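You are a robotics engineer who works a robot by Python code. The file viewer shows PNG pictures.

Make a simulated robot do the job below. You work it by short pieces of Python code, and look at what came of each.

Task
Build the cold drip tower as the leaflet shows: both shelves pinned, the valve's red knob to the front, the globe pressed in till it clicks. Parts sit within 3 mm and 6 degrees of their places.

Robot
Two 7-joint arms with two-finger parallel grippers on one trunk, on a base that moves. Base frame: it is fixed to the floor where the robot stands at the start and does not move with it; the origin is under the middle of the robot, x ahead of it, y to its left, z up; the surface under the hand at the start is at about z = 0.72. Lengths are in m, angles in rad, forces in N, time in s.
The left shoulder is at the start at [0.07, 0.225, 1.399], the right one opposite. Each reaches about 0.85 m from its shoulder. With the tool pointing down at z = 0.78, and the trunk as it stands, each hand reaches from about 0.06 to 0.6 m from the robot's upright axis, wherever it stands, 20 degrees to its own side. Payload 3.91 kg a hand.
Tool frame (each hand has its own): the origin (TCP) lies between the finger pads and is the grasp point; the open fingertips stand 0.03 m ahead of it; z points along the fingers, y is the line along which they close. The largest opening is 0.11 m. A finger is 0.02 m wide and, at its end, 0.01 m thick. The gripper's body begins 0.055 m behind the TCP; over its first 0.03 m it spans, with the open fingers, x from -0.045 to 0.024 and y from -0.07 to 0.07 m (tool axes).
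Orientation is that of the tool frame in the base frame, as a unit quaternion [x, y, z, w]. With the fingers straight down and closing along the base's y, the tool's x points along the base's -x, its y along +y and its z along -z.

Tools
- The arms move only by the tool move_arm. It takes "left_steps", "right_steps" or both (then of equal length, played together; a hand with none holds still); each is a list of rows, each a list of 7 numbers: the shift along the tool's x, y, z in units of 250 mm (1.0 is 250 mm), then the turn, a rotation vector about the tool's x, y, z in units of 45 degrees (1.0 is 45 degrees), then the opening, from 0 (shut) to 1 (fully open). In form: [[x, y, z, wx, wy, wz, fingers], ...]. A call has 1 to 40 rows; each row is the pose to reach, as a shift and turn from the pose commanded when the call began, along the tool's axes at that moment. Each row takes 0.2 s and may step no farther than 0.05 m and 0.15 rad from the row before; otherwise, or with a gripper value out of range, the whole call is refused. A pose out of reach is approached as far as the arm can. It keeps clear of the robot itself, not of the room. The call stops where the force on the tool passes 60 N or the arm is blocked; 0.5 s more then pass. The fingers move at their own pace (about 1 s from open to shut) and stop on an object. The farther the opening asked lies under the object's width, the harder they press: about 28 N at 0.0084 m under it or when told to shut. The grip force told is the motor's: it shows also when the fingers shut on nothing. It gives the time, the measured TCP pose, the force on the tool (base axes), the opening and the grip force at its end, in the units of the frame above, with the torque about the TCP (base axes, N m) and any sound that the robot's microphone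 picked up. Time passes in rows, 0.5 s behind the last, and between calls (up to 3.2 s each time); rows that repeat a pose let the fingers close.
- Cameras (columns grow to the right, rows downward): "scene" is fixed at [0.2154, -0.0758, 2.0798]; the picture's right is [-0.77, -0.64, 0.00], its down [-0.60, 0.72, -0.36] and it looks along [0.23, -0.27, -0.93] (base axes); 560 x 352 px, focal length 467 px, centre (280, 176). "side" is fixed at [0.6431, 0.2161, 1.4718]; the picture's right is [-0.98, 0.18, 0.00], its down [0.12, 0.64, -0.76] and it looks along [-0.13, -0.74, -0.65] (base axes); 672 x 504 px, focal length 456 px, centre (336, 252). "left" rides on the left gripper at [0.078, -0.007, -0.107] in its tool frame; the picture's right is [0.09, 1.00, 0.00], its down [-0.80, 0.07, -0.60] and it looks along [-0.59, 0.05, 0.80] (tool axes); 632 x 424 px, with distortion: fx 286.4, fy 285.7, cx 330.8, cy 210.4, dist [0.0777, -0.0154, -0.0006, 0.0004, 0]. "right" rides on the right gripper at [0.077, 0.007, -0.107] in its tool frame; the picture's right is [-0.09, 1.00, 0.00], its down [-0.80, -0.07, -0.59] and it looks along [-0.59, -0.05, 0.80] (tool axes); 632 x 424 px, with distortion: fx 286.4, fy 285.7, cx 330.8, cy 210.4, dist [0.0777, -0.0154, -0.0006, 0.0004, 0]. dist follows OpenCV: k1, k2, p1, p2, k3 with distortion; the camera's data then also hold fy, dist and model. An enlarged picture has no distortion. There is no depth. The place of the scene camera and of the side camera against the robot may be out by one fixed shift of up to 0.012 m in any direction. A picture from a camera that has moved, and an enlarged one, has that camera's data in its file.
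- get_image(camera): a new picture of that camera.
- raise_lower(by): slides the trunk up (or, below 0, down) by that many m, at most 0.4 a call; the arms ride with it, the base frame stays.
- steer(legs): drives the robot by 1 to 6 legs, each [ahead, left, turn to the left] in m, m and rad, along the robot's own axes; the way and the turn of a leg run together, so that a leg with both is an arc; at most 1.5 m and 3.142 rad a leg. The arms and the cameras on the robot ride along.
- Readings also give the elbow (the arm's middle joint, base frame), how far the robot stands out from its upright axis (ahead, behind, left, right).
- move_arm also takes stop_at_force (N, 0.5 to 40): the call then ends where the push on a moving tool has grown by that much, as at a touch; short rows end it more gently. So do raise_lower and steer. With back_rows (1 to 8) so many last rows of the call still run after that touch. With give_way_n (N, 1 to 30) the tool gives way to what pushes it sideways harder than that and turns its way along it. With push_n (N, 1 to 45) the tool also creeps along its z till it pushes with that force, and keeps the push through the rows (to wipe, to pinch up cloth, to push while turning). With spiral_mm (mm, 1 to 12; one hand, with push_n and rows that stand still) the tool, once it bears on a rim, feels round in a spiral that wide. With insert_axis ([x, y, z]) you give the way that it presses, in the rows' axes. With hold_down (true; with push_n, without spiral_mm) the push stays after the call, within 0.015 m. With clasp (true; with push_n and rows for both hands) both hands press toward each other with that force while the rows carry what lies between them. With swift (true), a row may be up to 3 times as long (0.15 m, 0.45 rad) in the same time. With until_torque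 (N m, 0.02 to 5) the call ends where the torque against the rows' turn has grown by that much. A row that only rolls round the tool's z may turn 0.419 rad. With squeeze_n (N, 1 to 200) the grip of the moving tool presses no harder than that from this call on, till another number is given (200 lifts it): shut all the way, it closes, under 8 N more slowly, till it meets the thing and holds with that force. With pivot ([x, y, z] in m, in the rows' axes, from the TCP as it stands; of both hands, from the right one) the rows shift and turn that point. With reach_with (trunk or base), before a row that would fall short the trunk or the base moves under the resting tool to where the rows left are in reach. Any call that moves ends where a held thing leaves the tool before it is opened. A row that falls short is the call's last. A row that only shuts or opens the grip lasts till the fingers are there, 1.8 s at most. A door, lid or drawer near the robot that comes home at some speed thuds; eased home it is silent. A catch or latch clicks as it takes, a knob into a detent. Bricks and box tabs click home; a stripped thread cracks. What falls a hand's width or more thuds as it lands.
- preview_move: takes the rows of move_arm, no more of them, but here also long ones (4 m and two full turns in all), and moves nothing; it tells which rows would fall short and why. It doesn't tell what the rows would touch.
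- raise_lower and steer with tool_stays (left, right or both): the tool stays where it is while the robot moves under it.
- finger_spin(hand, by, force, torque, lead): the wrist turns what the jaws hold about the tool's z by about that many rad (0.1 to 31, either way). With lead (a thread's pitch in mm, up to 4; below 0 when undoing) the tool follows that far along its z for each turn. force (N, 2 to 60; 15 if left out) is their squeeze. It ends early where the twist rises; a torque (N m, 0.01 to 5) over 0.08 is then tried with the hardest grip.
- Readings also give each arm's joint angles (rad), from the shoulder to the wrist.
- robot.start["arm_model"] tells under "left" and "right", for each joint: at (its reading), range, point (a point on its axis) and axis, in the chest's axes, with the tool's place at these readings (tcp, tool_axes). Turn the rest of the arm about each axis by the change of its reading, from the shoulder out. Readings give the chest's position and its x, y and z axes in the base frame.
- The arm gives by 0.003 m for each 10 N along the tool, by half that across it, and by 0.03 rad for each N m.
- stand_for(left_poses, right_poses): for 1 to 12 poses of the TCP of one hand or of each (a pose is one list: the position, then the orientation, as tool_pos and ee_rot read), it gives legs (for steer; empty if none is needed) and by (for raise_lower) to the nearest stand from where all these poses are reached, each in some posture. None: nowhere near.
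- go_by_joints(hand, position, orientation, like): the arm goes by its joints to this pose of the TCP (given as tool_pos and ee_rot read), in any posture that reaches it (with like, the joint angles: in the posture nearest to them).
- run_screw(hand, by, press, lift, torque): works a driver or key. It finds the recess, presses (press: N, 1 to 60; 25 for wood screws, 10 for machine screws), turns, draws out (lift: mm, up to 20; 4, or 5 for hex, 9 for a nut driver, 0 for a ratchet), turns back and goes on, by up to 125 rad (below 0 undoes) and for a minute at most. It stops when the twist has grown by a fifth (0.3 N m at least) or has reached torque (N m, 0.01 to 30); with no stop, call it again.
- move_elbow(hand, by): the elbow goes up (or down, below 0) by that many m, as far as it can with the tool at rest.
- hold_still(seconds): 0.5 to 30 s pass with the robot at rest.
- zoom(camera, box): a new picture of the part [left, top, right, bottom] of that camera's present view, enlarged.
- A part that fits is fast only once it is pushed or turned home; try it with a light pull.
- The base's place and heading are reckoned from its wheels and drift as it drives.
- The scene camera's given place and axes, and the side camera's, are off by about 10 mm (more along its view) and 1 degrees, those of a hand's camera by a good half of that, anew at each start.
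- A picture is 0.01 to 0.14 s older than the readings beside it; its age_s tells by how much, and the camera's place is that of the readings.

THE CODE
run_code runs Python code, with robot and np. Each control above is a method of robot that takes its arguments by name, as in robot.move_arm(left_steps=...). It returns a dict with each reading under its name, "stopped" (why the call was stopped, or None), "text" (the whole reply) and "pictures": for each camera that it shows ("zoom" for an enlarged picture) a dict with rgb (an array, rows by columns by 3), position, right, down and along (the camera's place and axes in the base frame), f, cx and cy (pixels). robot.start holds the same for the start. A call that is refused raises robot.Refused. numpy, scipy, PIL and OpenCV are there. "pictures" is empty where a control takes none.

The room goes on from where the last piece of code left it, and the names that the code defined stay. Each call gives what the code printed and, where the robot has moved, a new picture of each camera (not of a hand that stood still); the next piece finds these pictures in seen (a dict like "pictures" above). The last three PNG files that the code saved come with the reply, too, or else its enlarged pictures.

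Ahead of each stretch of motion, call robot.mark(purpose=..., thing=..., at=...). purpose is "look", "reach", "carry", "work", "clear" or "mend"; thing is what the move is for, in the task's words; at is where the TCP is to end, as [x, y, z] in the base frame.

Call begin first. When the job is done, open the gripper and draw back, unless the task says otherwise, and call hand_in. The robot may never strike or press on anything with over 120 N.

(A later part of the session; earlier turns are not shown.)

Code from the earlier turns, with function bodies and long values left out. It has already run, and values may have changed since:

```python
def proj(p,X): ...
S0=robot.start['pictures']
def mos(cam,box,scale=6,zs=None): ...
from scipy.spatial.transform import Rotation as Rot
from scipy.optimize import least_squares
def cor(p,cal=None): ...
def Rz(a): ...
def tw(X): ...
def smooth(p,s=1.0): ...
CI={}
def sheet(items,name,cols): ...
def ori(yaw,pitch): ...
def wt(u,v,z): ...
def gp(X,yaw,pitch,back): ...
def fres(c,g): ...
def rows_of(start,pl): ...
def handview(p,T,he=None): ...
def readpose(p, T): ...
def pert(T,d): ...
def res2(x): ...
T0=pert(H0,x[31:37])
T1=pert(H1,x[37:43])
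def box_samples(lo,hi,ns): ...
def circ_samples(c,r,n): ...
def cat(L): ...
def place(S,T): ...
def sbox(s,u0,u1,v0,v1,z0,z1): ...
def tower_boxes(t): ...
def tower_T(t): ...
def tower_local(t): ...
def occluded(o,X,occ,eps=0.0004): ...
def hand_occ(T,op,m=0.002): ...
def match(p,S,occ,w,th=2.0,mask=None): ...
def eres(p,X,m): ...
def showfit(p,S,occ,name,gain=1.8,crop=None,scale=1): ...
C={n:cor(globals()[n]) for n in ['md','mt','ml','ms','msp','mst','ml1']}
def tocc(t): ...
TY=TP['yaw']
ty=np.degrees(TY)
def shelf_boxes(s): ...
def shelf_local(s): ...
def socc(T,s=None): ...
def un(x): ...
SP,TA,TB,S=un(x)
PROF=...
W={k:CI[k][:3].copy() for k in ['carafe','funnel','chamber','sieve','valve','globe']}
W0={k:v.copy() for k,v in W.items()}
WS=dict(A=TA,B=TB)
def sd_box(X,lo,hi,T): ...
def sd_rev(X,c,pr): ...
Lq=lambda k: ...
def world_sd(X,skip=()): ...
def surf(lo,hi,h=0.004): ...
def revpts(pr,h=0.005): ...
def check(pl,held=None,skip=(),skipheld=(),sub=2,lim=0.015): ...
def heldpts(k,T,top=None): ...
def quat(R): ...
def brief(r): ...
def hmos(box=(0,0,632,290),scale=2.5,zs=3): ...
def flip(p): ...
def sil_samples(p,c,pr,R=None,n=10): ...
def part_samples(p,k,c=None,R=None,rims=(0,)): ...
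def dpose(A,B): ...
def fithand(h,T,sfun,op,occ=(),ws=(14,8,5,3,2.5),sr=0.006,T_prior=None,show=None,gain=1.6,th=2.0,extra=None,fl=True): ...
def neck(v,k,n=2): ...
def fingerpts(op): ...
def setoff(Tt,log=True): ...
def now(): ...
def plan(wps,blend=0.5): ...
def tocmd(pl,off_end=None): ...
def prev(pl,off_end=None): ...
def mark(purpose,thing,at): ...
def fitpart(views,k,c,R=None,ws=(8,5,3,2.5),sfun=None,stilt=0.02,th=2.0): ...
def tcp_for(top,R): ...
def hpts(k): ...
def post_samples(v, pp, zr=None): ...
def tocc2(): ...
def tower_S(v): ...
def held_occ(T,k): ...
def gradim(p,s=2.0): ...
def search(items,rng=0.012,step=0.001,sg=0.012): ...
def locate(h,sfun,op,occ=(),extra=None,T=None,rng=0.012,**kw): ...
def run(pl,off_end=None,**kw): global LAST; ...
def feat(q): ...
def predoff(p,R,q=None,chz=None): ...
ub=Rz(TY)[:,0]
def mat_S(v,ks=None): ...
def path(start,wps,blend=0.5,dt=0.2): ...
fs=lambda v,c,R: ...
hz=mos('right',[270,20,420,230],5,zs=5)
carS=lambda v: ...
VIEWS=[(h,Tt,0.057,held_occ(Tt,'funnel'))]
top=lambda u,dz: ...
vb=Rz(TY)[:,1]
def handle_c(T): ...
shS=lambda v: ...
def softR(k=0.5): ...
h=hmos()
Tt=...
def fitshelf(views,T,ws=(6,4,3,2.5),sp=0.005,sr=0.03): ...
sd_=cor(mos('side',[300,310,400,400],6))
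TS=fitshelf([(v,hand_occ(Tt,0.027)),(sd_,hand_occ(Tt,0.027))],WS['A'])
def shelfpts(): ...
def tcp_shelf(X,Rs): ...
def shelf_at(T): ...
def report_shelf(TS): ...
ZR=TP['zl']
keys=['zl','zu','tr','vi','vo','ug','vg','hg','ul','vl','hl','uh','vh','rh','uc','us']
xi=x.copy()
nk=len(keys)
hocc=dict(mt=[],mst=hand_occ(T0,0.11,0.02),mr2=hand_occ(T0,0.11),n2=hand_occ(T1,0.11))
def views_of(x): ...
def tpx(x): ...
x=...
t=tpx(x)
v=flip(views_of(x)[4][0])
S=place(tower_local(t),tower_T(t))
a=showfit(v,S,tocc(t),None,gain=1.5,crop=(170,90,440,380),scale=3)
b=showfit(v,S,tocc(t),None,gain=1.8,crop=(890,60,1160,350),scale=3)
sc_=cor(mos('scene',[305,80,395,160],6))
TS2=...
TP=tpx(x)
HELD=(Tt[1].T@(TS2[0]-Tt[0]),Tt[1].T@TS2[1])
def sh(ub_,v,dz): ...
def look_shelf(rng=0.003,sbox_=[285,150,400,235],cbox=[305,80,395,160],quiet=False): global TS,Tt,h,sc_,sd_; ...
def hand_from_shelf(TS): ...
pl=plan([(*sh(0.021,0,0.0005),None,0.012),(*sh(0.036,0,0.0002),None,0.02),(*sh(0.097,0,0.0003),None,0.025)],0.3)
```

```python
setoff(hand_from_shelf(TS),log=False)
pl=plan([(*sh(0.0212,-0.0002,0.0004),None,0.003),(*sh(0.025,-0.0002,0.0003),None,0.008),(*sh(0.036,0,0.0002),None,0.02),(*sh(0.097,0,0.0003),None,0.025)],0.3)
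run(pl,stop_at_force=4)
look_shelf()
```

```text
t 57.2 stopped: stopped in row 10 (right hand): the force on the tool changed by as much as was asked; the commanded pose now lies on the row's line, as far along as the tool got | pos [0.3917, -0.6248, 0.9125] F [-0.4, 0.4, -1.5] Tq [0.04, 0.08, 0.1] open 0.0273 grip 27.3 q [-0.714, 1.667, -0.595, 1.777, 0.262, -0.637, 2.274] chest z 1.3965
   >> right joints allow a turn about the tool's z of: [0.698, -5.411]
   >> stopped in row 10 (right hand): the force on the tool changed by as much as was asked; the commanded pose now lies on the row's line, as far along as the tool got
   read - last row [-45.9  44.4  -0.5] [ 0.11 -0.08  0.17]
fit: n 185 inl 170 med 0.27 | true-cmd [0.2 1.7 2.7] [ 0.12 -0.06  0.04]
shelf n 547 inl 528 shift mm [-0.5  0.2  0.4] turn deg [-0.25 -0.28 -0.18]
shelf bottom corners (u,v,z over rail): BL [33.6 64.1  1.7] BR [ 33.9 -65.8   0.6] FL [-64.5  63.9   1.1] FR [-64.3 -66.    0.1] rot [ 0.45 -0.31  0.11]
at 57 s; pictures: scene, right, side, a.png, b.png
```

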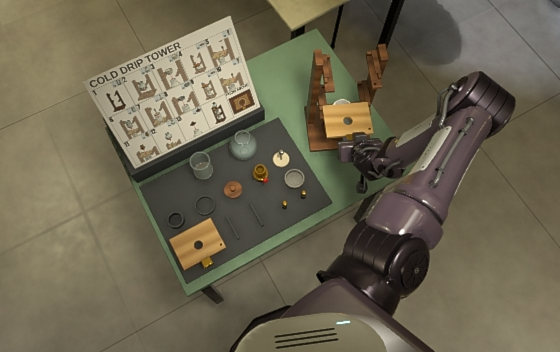

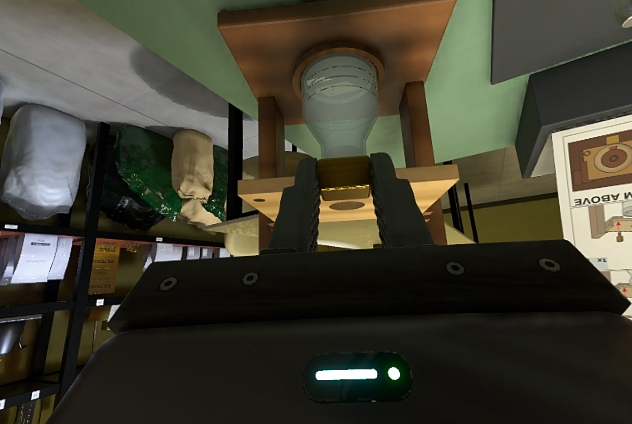

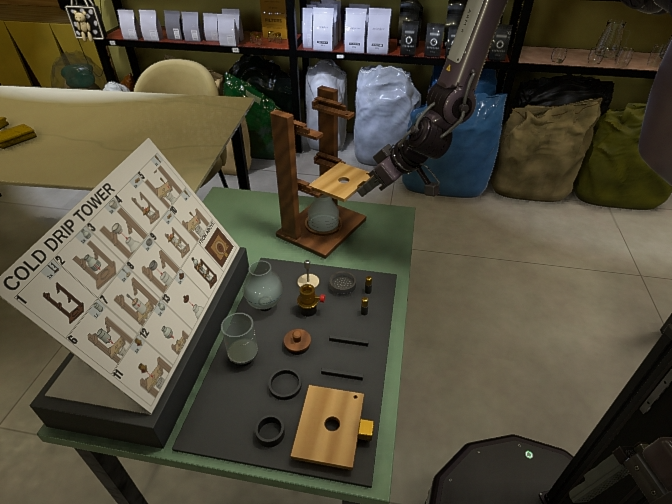

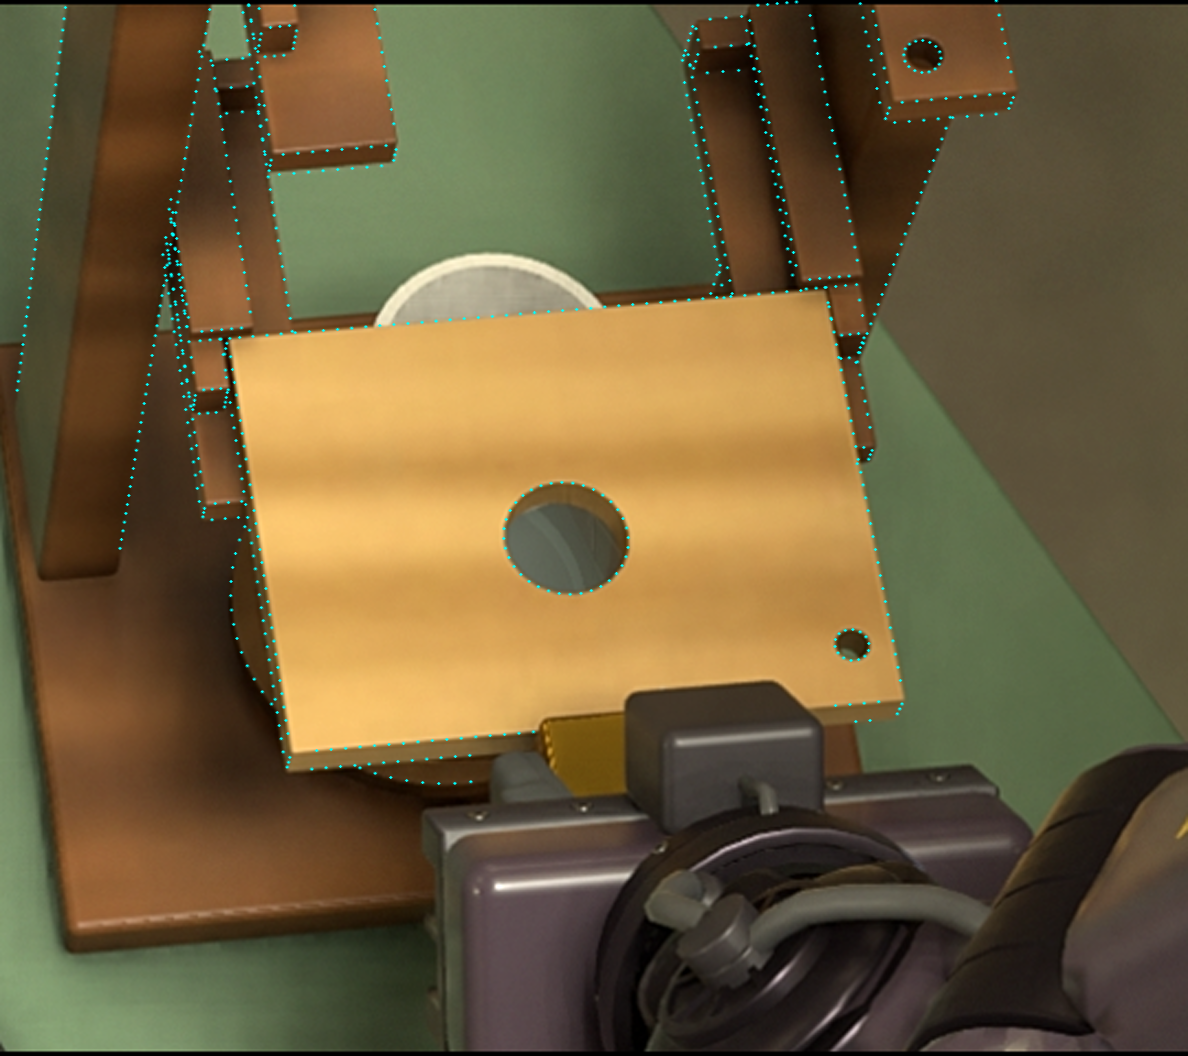

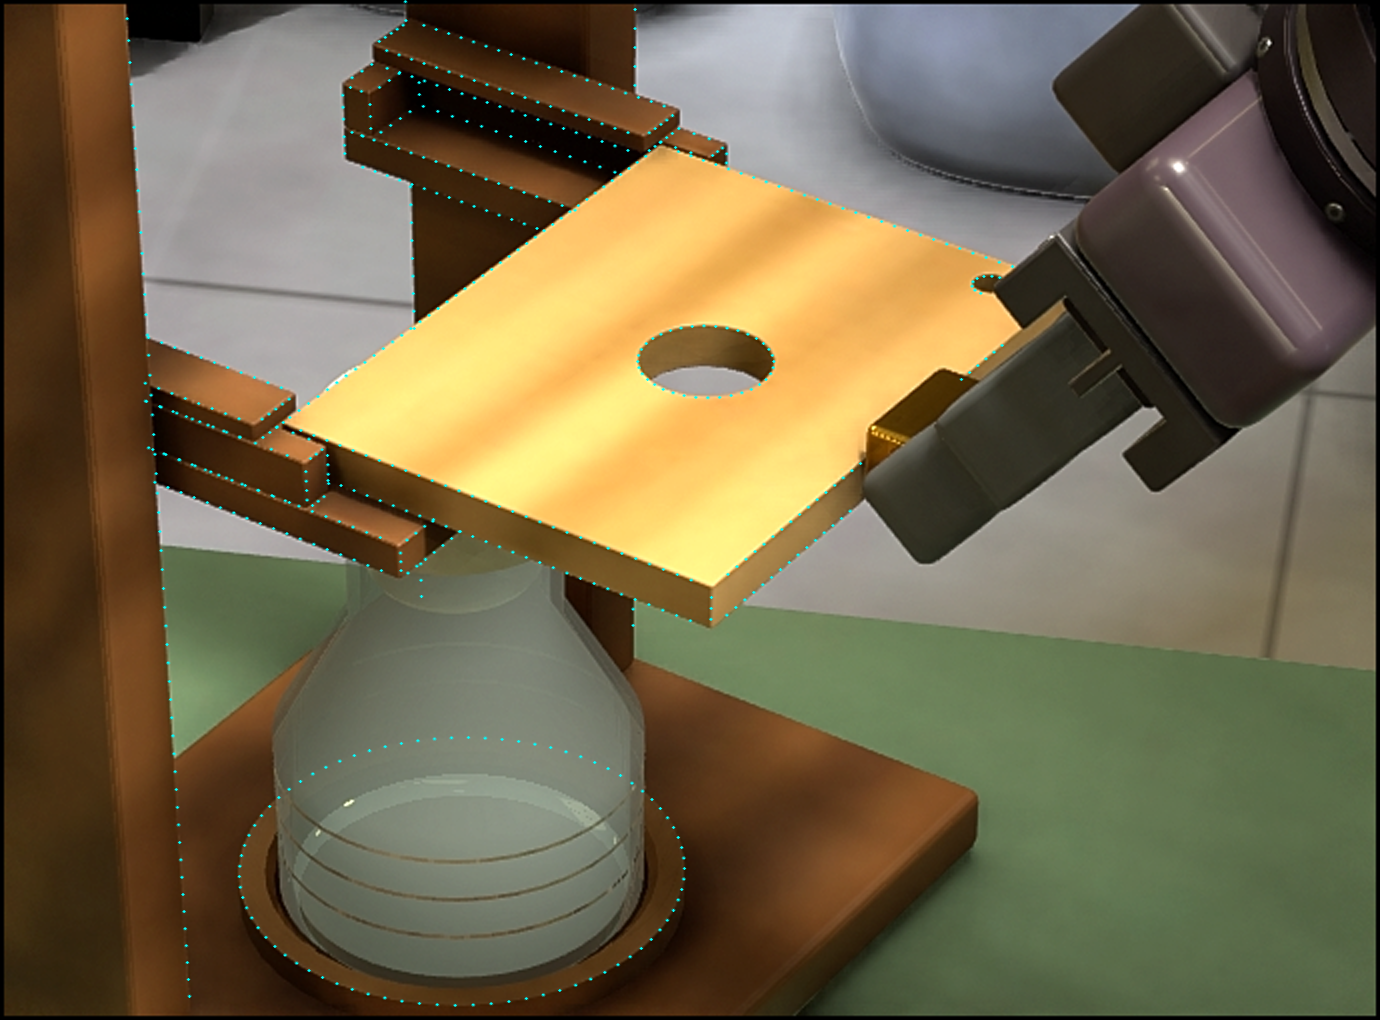

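```python
setoff(hand_from_shelf(TS),log=False)
def sh(ub_,v,dz,nose=0.0):
    Rs=Rz(TY)@Rot.from_rotvec([0,np.radians(nose),0]).as_matrix()
    return tcp_shelf(wt(ub_,v,ZR+dz)-Rs@np.array([SP['db'],0,-SP['th']]),Rs)
pl=plan([(*sh(0.0332,-0.0003,-0.0006,0.3),None,0.004),(*sh(0.040,-0.0002,-0.0005,0.3),None,0.015),(*sh(0.060,0,0.0,0.0),None,0.025),(*sh(0.097,0,0.0002),None,0.025)],0.3)
run(pl,stop_at_force=5)
look_shelf()
```

```text
t 61.0 stopped: None | pos [0.4382, -0.6677, 0.9135] F [0.1, 1.8, -1.3] Tq [0.16, 0.07, 0.19] open 0.0273 grip 27.8 q [-0.607, 1.564, -0.48, 1.602, 0.047, -0.506, 2.225] chest z 1.3965
   >> right joints allow a turn about the tool's z of: [0.698, -5.236]
   read - last row [0.1 0.3 0.8] [ 0.02 -0.07 -0.02]
fit: n 332 inl 300 med 0.28 | true-cmd [-1.6  2.9  3.1] [0.17 0.09 0.07]
shelf n 367 inl 359 shift mm [-0.7  0.3  1. ] turn deg [-0.55 -0.66 -0.41]
shelf bottom corners (u,v,z over rail): BL [94.8 64.2  1.3] BR [ 94.4 -65.7   1.4] FL [-3.3 64.6  0.8] FR [ -3.8 -65.4   0.8] rot [-0.02 -0.34 -0.2 ]
at 61 s; pictures: scene, right, side, a.png, b.png
```

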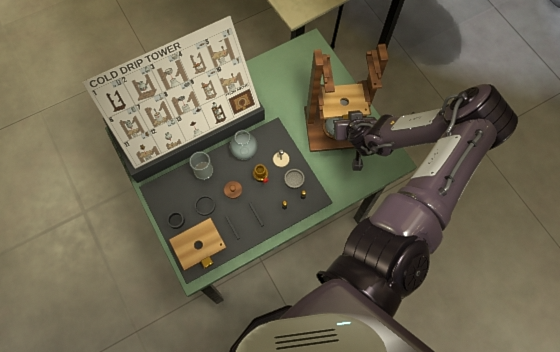

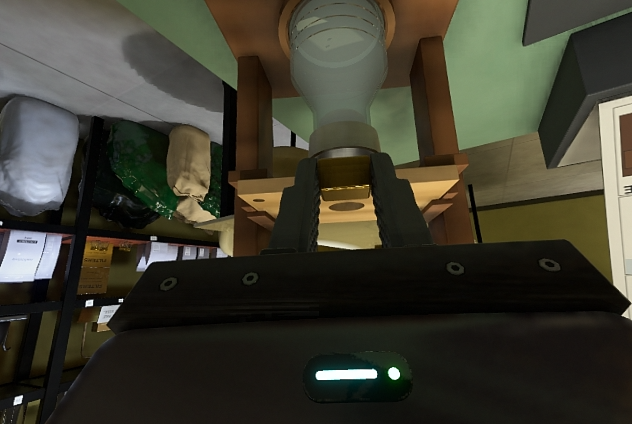

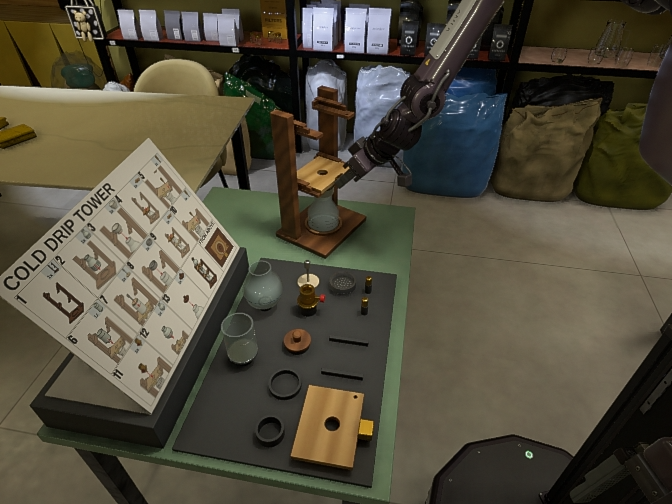

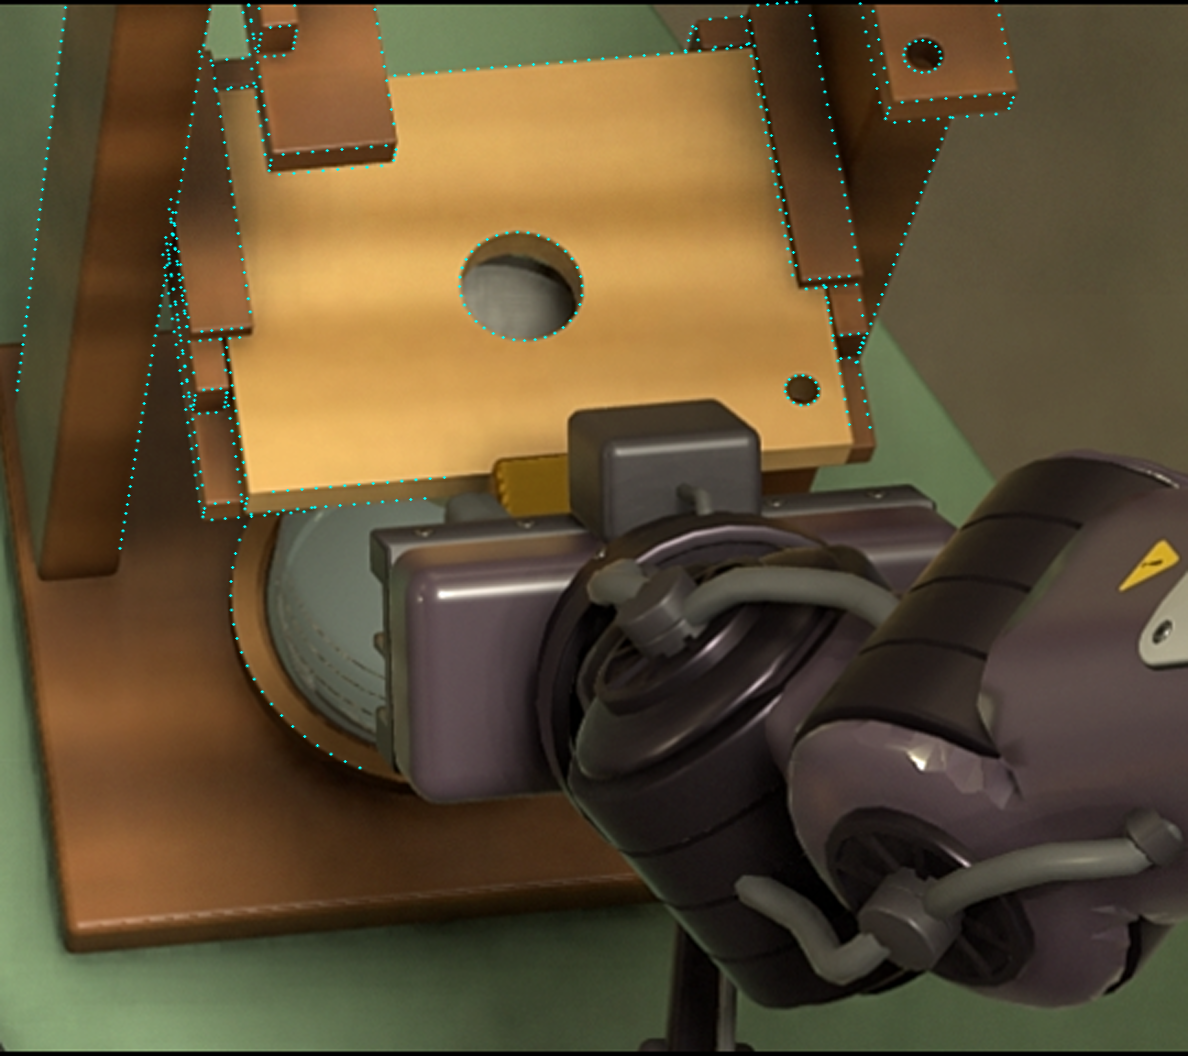

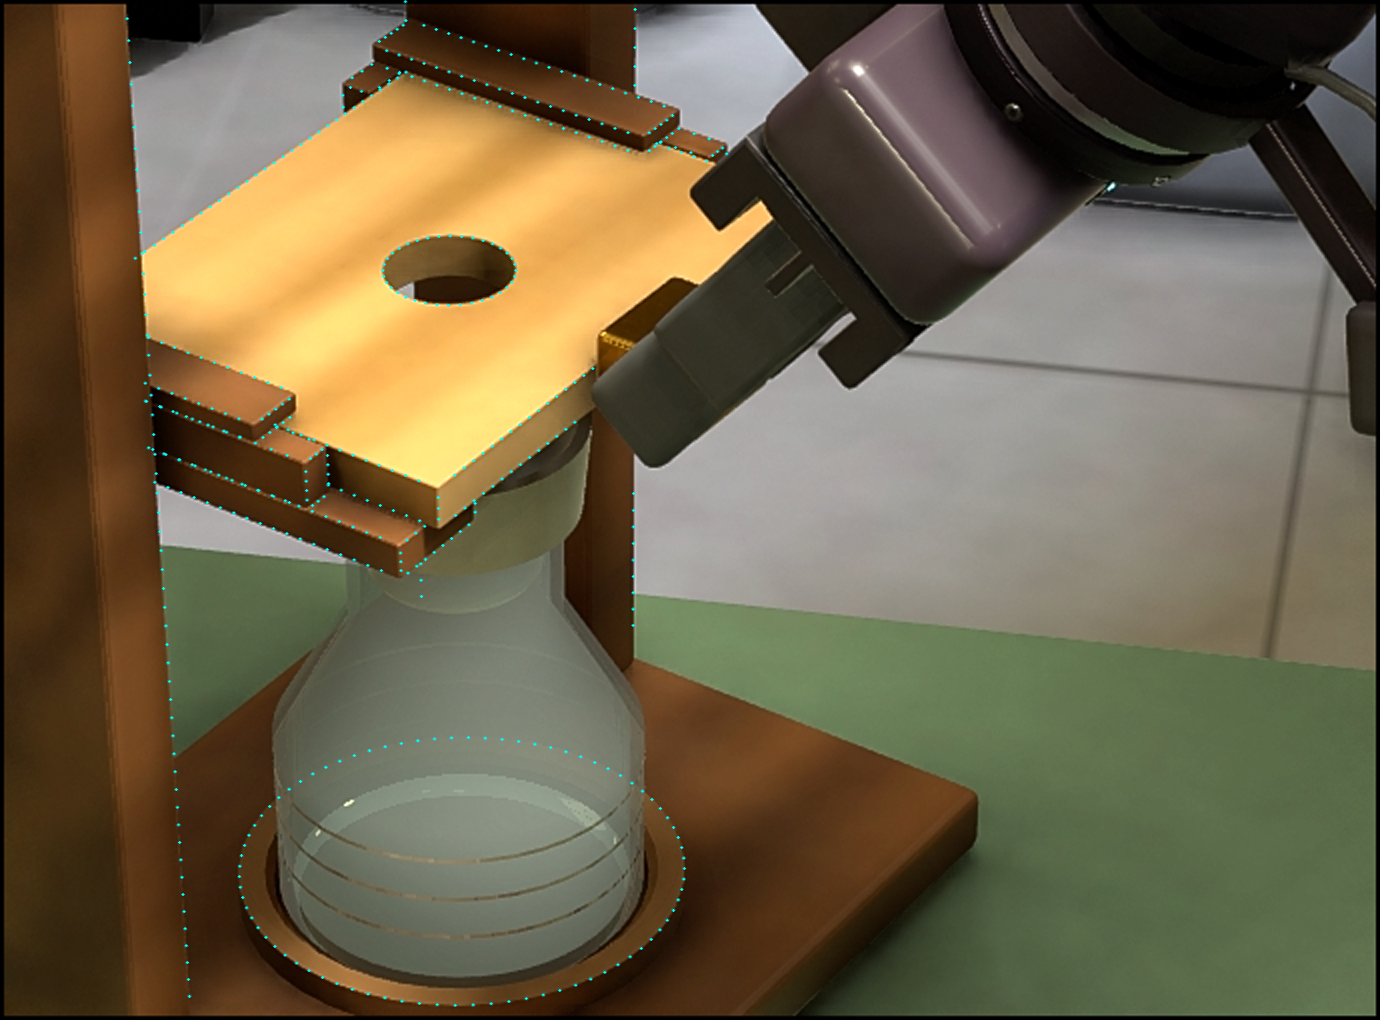

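```python
setoff(Tt)
p0,R0,_=now(); p1=p0+0.0007*vb+[0,0,-0.0009]
WS['A']=(wt(0.0406,-0.0003,ZR+SP['th']),Rz(TY))
pb=p1-0.035*ub+[0,0,0.005]
pl0=[(p1,R0,0.0),(p1,R0,0.040)]+path((p1,R0,0.040),[(pb,R0,None,0.08)],0.3)
check(pl0[1:])
G=gp(W['pin1']-[0,0,0.0065],-35,40,0.024); PRE=(G[0]-0.02*G[1][:,2]+[0,0,0.02],G[1])
check([(*PRE,0.03),(*G,0.03),(*G,0.0135)],sub=1)
mark('clear','lower shelf',pb)
run(pl0)
pl=plan([([0.40,-0.57,0.885],ori(-41,40),0.03,0.18),(PRE[0]+[-0.01,0,0.02],PRE[1],None,0.18),(PRE[0],PRE[1],None,0.1)],0.5); check(pl,lim=0.03); oe=predoff(*PRE)
mark('reach','pin',G[0])
run(pl,oe)
h=hmos()
PROF['pin1']=PROF['pin2']=[(0.007,-0.0),(0.007,-0.020),(0.003,-0.0205),(0.003,-0.041)]
def pin_S(v,k,c=None,R=None):
    c=W[k] if c is None else c; R=np.eye(3) if R is None else R
    return cat([sil_samples(v,c,[(0.007,-0.002),(0.007,-0.020)],R,n=16),place(circ_samples([0,0,0],0.005,24),(c,R))])
def holder_S(v,k): return cat([sil_samples(v,W0[k],[(0.0075,-0.020),(0.0075,-0.043)],n=12),circ_samples(W0[k]-[0,0,0.020],0.0075,24)])
Tt=locate(h,lambda v:cat([pin_S(v,'pin1'),pin_S(v,'pin2'),holder_S(v,'pin1'),holder_S(v,'pin2'),part_samples(v,'sieve'),circ_samples(CI['fdisc'][:3],CI['fdisc'][3],48),tower_S(v)]),0.03,occ=tocc2(),rng=0.006,show='a.png')
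```

```text
5 rows; finger-shelfA 3.8@0
3 rows; finger-pin1 -0.2@2 | finger-holder_pin1 2.3@2
t 62.9 stopped: None | pos [0.4145, -0.6441, 0.9166] F [-0.4, -0.4, -0.6] Tq [0.0, 0.01, 0.01] open 0.0401 grip 0.0 q [-0.661, 1.656, -0.559, 1.717, 0.15, -0.583, 2.297] chest z 1.3965
   >> right joints allow a turn about the tool's z of: [0.698, -5.585]
   read - last row [ 0.6 -1.4 -0.2] [ 0.02 -0.07 -0.02]
10 rows; finger-shelfA 20.0@0 | finger-pin1 23.5@9
predicted offset [-0.5  0.4  4.9] +- [0.9 0.9 0.8] q [-0.38  1.   -0.79  1.69  0.53 -0.74  1.4 ]
t 65.9 stopped: None | pos [0.4083, -0.4547, 0.818] F [-1.1, -0.3, 0.3] Tq [0.02, 0.01, 0.03] open 0.0301 grip 0.1 q [-0.408, 0.977, -0.749, 1.679, 0.539, -0.719, 1.375] chest z 1.3967
   >> right joints allow a turn about the tool's z of: [2.793, -5.236]
   read - last row [ 0.1 -2.5 -0.7] [-0.02  0.06  0.08]
fit: n 325 inl 272 med 0.48 | true-cmd [-1.2 -1.   3.6] [-0.08  0.03 -0.03]
at 66 s; pictures: scene, right, side, a.png
```

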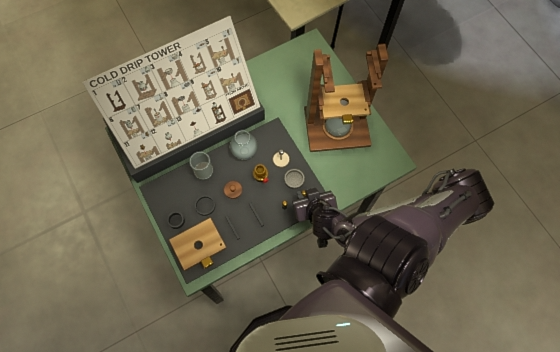

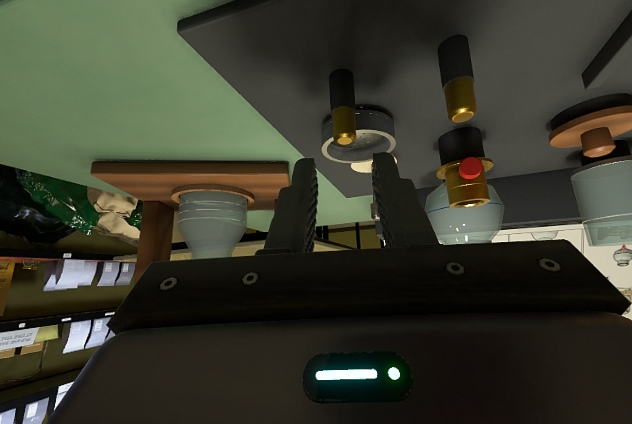

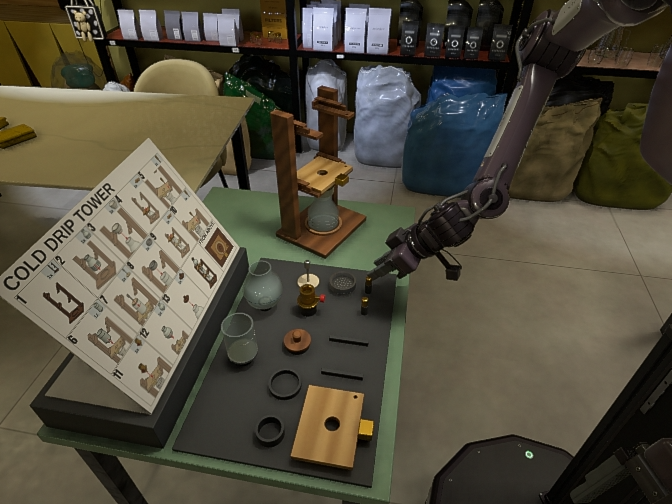

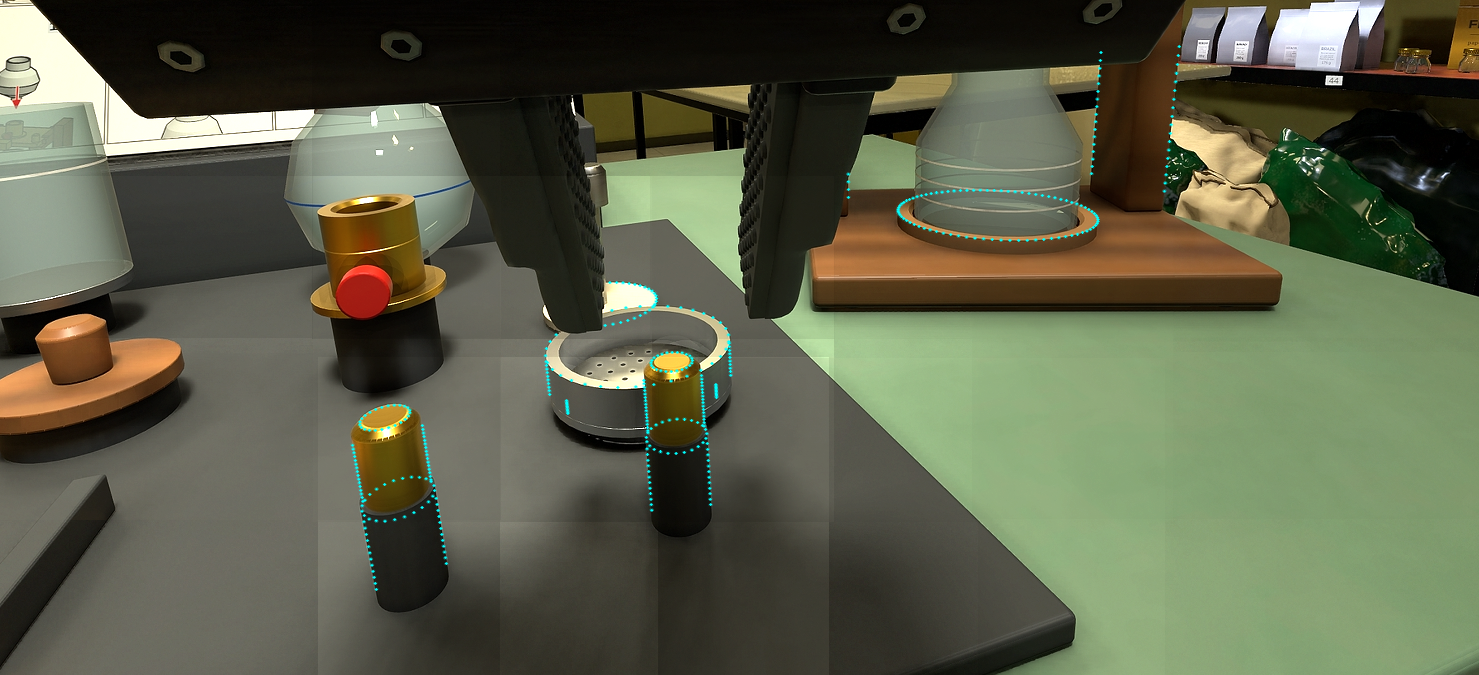

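```python
setoff(Tt)
sd_=cor(mos('side',[285,140,370,205],6)); sc_=cor(mos('scene',[305,75,385,135],6))
TS=fitshelf([(sd_,tocc2()),(sc_,tocc2())],WS['A']); report_shelf(TS); WS['A']=TS
HOLE=TS[0]+TS[1]@np.array([SP['pu'],SP['pv'],0]); print('pin hole',tw(HOLE),'rail hole',TP['uh'],-TP['vh'])
PROF['pin1']=PROF['pin2']=[(0.007,0),(0.007,-0.0182),(0.003,-0.0185),(0.003,-0.040)]
G=gp(W['pin1']-[0,0,0.0058],-35,40,0.0245)
pl=plan([(G[0]-0.010*G[1][:,2]+[0,0,0.003],G[1],None,0.06),(G[0],G[1],None,0.03)],0.4); check(pl)
run(pl+[(G[0],G[1],0.0)],softR(),squeeze_n=200)
h=hmos()
Tt=locate(h,lambda v:cat([pin_S(v,'pin2'),holder_S(v,'pin2'),part_samples(v,'sieve'),part_samples(v,'valve'),tower_S(v)]),0.014,occ=tocc2(),rng=0.003,show='a.png')
```

```text
shelf n 341 inl 333 shift mm [-0.  -0.1  0.7] turn deg [-0.18 -0.04 -0.11]
shelf bottom corners (u,v,z over rail): BL [94.9 64.5  0.7] BR [ 94.6 -65.5   1. ] FL [-3.3 64.6  0.5] FR [ -3.6 -65.3   0.7] rot [-0.1  -0.16 -0.11]
pin hole [ 0.01   -0.0565  0.898 ] rail hole 0.009689477511658846 -0.055922034722323655
7 rows; finger-pin1 8.0@3 | finger-holder_pin1 8.7@6
t 68.4 stopped: None | pos [0.4205, -0.4593, 0.7854] F [1.1, -0.2, 0.1] Tq [0.0, 0.0, -0.03] open 0.0125 grip 28.0 q [-0.335, 0.883, -0.754, 1.522, 0.485, -0.648, 1.37] chest z 1.3967
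   >> right joints allow a turn about the tool's z of: [2.793, -5.411]
   read - last row [ 1.3 -1.3 -0.3] [-0.06  0.08  0.06]
fit: n 244 inl 200 med 0.28 | true-cmd [ 1.1 -1.7  5.1] [-0.11  0.09 -0.1 ]
at 68 s; pictures: scene, right, side, a.png
```

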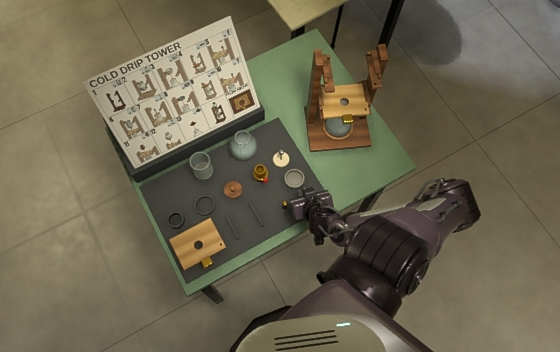

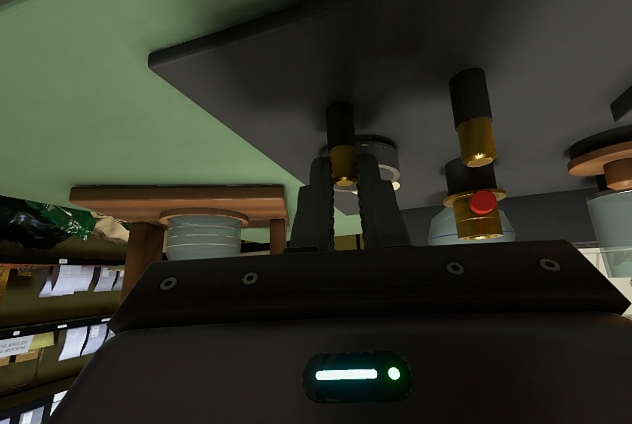

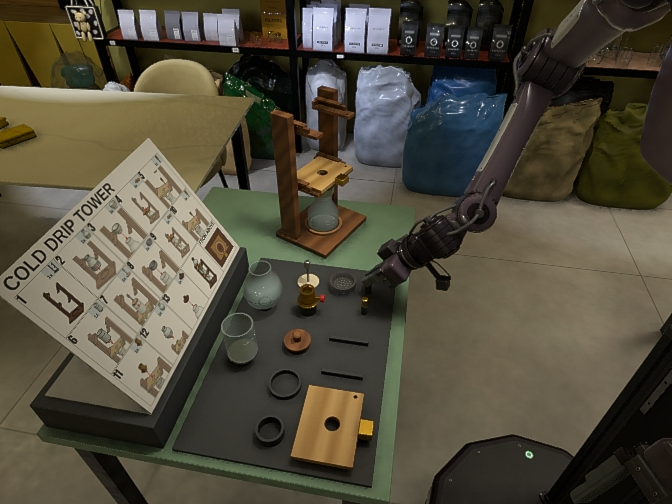

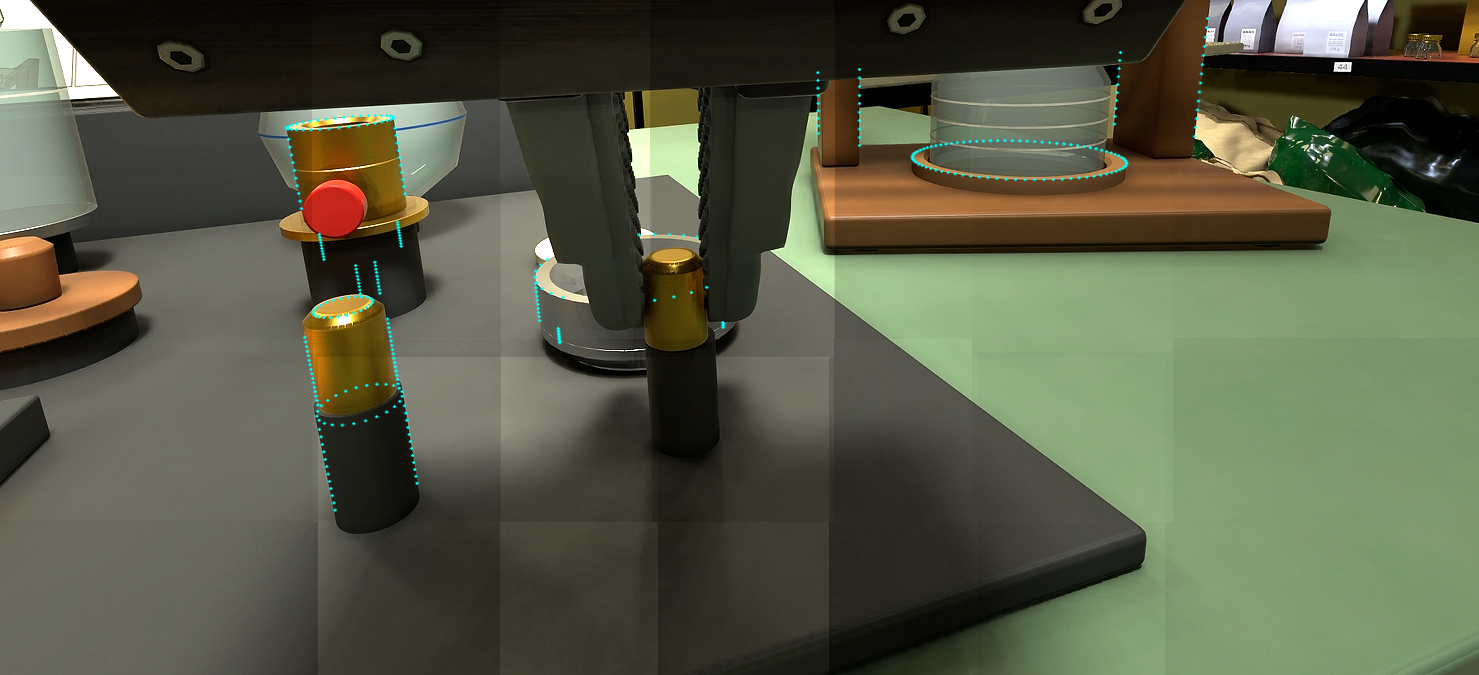

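```python
setoff(Tt)
HELD=(Tt[1].T@(W['pin1']-Tt[0]),Tt[1].T); HELD[0][1]=0; print(HELD[0])
p0,R0,_=now(); RT=ori(ty,40)
def pin_tcp(dz,du=0,dv=0): return tcp_for(HOLE+du*ub+dv*vb+[0,0,0.0182+dz],RT)
wps=[(p0+[0,0,0.033],R0,None,0.06),(tcp_for([0.40,-0.58,0.92],ori(-41,40)),ori(-41,40),None,0.2),(pin_tcp(0.040,-0.04),RT,None,0.18),(pin_tcp(0.030),RT,None,0.08)]
pl=plan(wps,0.5); check(pl,held=(hpts('pin1'),0.014),skip=['pin1'],skipheld=['holder_pin1'],lim=0.025); oe=predoff(*pl[-1][:2])
mark('carry','pin',pin_tcp(0))
run(pl,oe)
def placed_S(v): return cat([tower_S(v)]+[place(shelf_local(SP),WS[k]) for k in WS if WS[k][0][2]>0.8])
def placed_occ(): return tocc2()+[b for k in WS for b in socc(WS[k])]
def look_pin(rng=0.006):
    global h,Tt,sd_,hz
    h=hmos()
    Tt=locate(h,placed_S,0.014,occ=placed_occ(),rng=rng,show='a.png',extra=lambda T:held_occ(T,'pin1'))
    hz=mos('right',[300,110,390,210],6,zs=6); v=flip(handview(hz,Tt)); c0=Tt[0]+Tt[1]@HELD[0]
    u=proj(cor(dict(S0['side'],cam='side')),c0); sd_=cor(mos('side',[int(u[0])-30,int(u[1])-20,int(u[0])+30,int(u[1])+35],6))
    return v,c0
v,c0=look_pin()
print('pin top rel. hole',tw(c0)-tw(HOLE))
Sp=lambda v:cat([part_samples(v,'pin1',c0,Tt[1]@HELD[1],rims=(1,3)),circ_samples(HOLE,0.0036,20)])
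sheet([showfit(v,Sp(v),[],None,gain=1.4,scale=1.5),showfit(sd_,Sp(sd_),[],None,gain=1.8,scale=2.6)],'b.png',2)
```

```text
[-0.001   0.      0.0198]
16 rows; held-table 5.8@0 | finger-holder_pin1 7.4@0 | held-shelfA 8.2@15 | body-tower 8.7@15 | held-tower 13.9@15 | held-sieve 22.0@0
predicted offset [-1.6  4.1  2.6] +- [0.7 0.7 0.7] q [-0.4   1.76 -0.82  1.57  0.12 -0.35  2.39]
t 72.0 stopped: None | pos [0.423, -0.7329, 0.9569] F [-0.3, 0.1, -0.4] Tq [0.01, -0.03, 0.0] open 0.0124 grip 27.9 q [-0.703, 1.841, -0.635, 1.557, 0.187, -0.361, 2.508] chest z 1.3975
   >> right joints allow a turn about the tool's z of: [0.524, -5.76]
   read - last row [ 3.  -2.3 -1.2] [-0.12 -0.12 -0.15]
fit: n 419 inl 361 med 0.29 | true-cmd [1.8 2.4 1.9] [-0.05 -0.07 -0.17]
pin top rel. hole [0.0037 0.0012 0.0475]
at 72 s; pictures: scene, right, side, a.png, b.png
```

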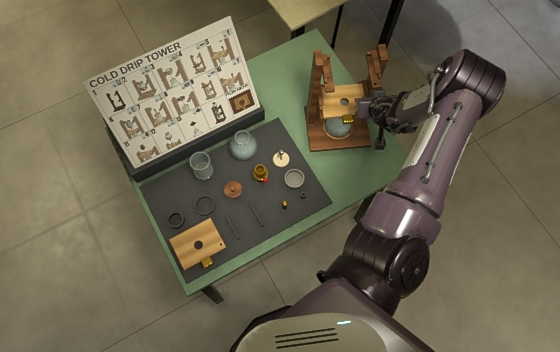

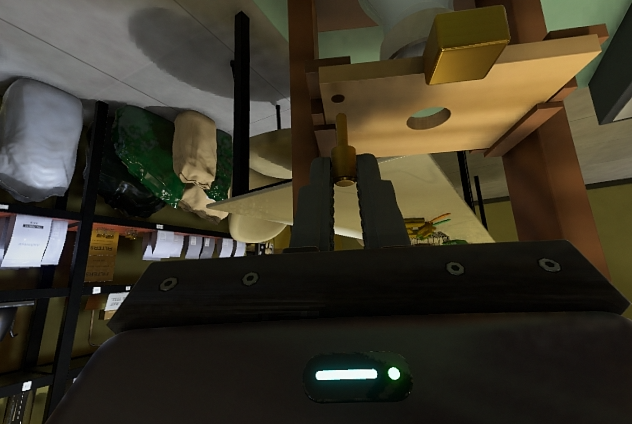

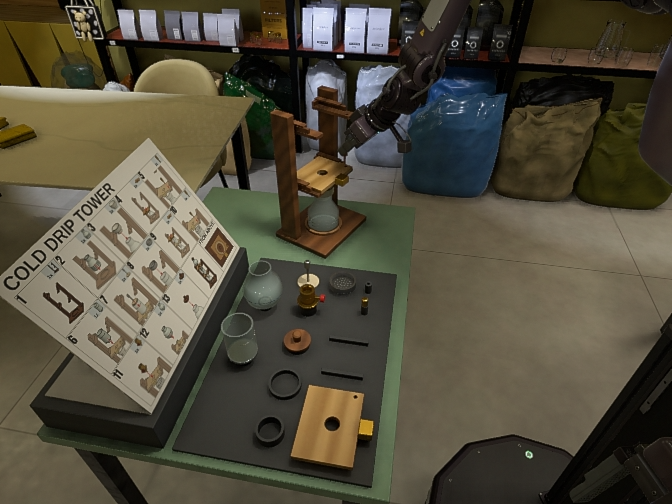

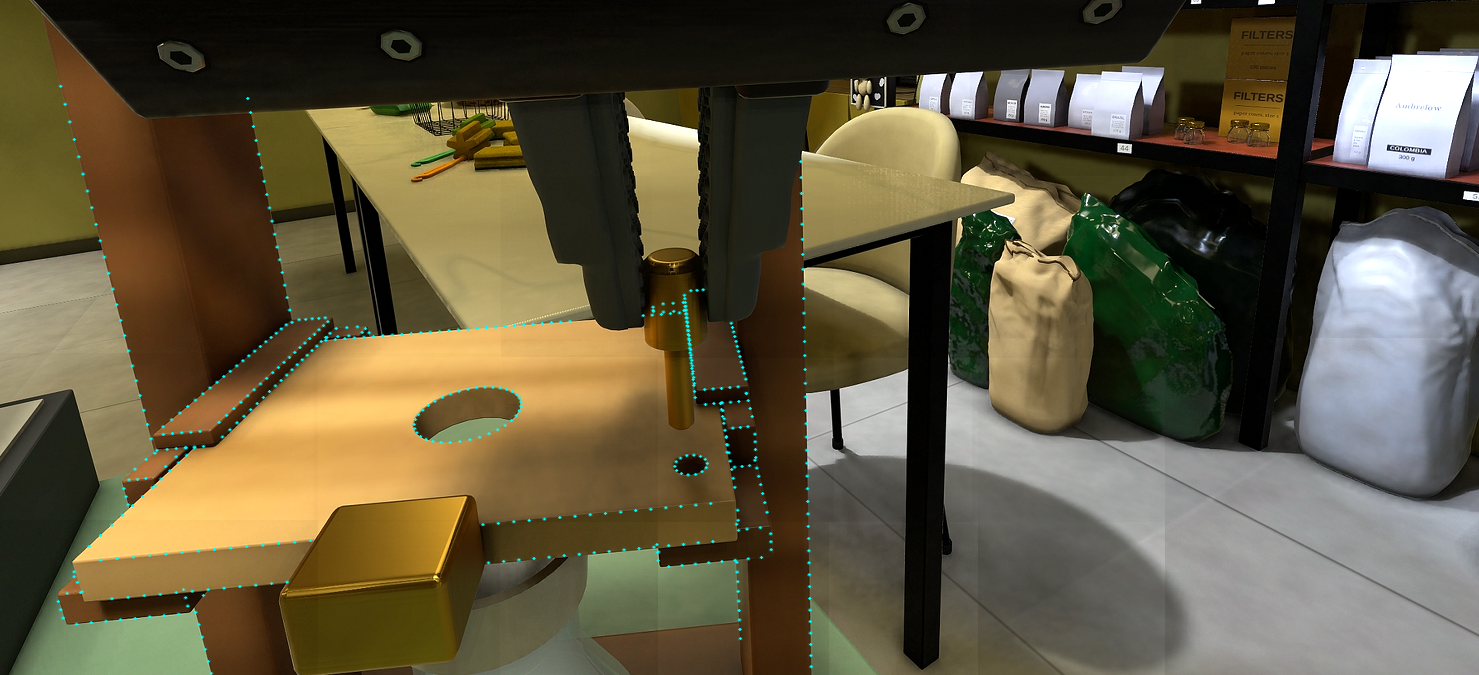

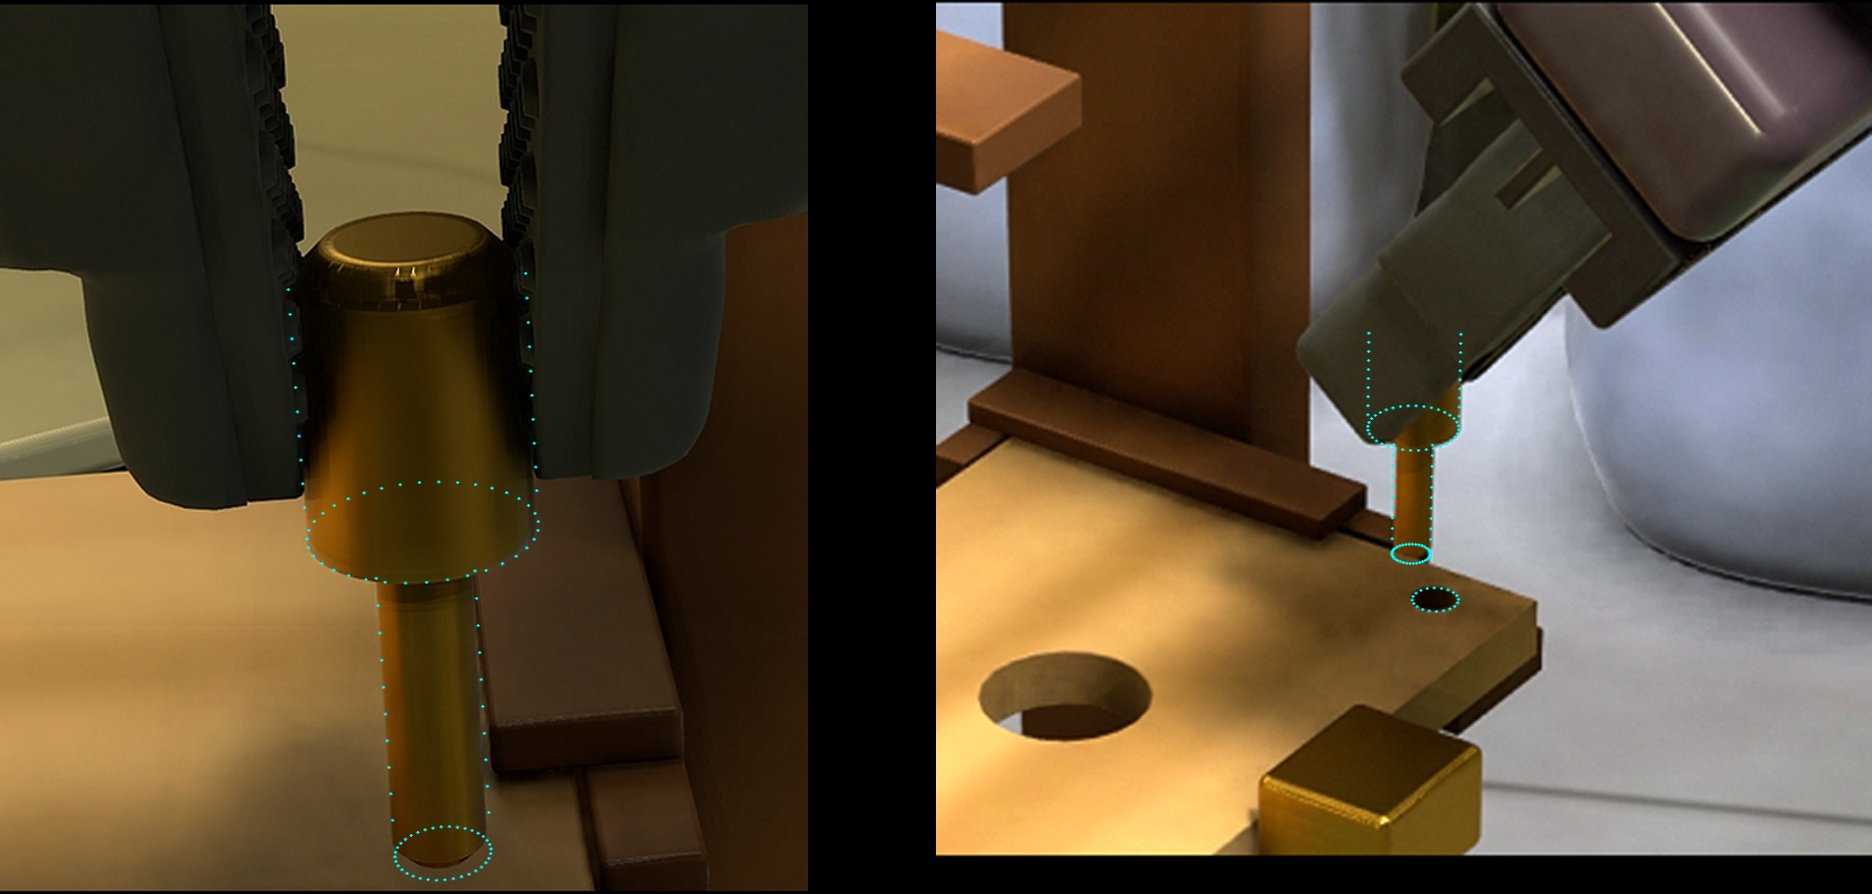

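```python
setoff(Tt); HELD[0][:]+=Tt[1].T@(-0.0003*ub)
pl=plan([(pin_tcp(0.0265,-0.00015,0.0003),RT,None,0.015),(pin_tcp(0.0238,-0.00015,0.0003),RT,None,0.012)],0.3)
run(pl)
def look_pin2():
    v,c0=look_pin(0.003); tip=c0+Tt[1]@HELD[1]@np.array([0,0,-0.040])
    print('pin tip rel. hole mm',(tw(tip)-tw(HOLE))*1000)
    Sp=lambda v:cat([part_samples(v,'pin1',c0,Tt[1]@HELD[1],rims=(1,3)),circ_samples(HOLE,0.0036,20)])
    sheet([showfit(v,Sp(v),[],None,gain=1.4,scale=1.5),showfit(sd_,Sp(sd_),[],None,gain=1.8,scale=2.6)],'a.png',2)
look_pin2()
```

```text
t 73.6 stopped: None | pos [0.4192, -0.7315, 0.9534] F [-0.4, 0.7, 0.3] Tq [-0.01, -0.01, 0.0] open 0.0124 grip 27.5 q [-0.709, 1.827, -0.637, 1.555, 0.204, -0.361, 2.485] chest z 1.3975
   >> right joints allow a turn about the tool's z of: [0.524, -5.76]
   read - last row [ 2.4 -2.7  0.8] [-0.04 -0.04  0.22]
fit: n 413 inl 341 med 0.31 | true-cmd [0.8 2.8 2.6] [-0.06 -0.09  0.1 ]
pin tip rel. hole mm [-1.1326 -0.0537  2.718 ]
at 74 s; pictures: scene, right, side, a.png
```

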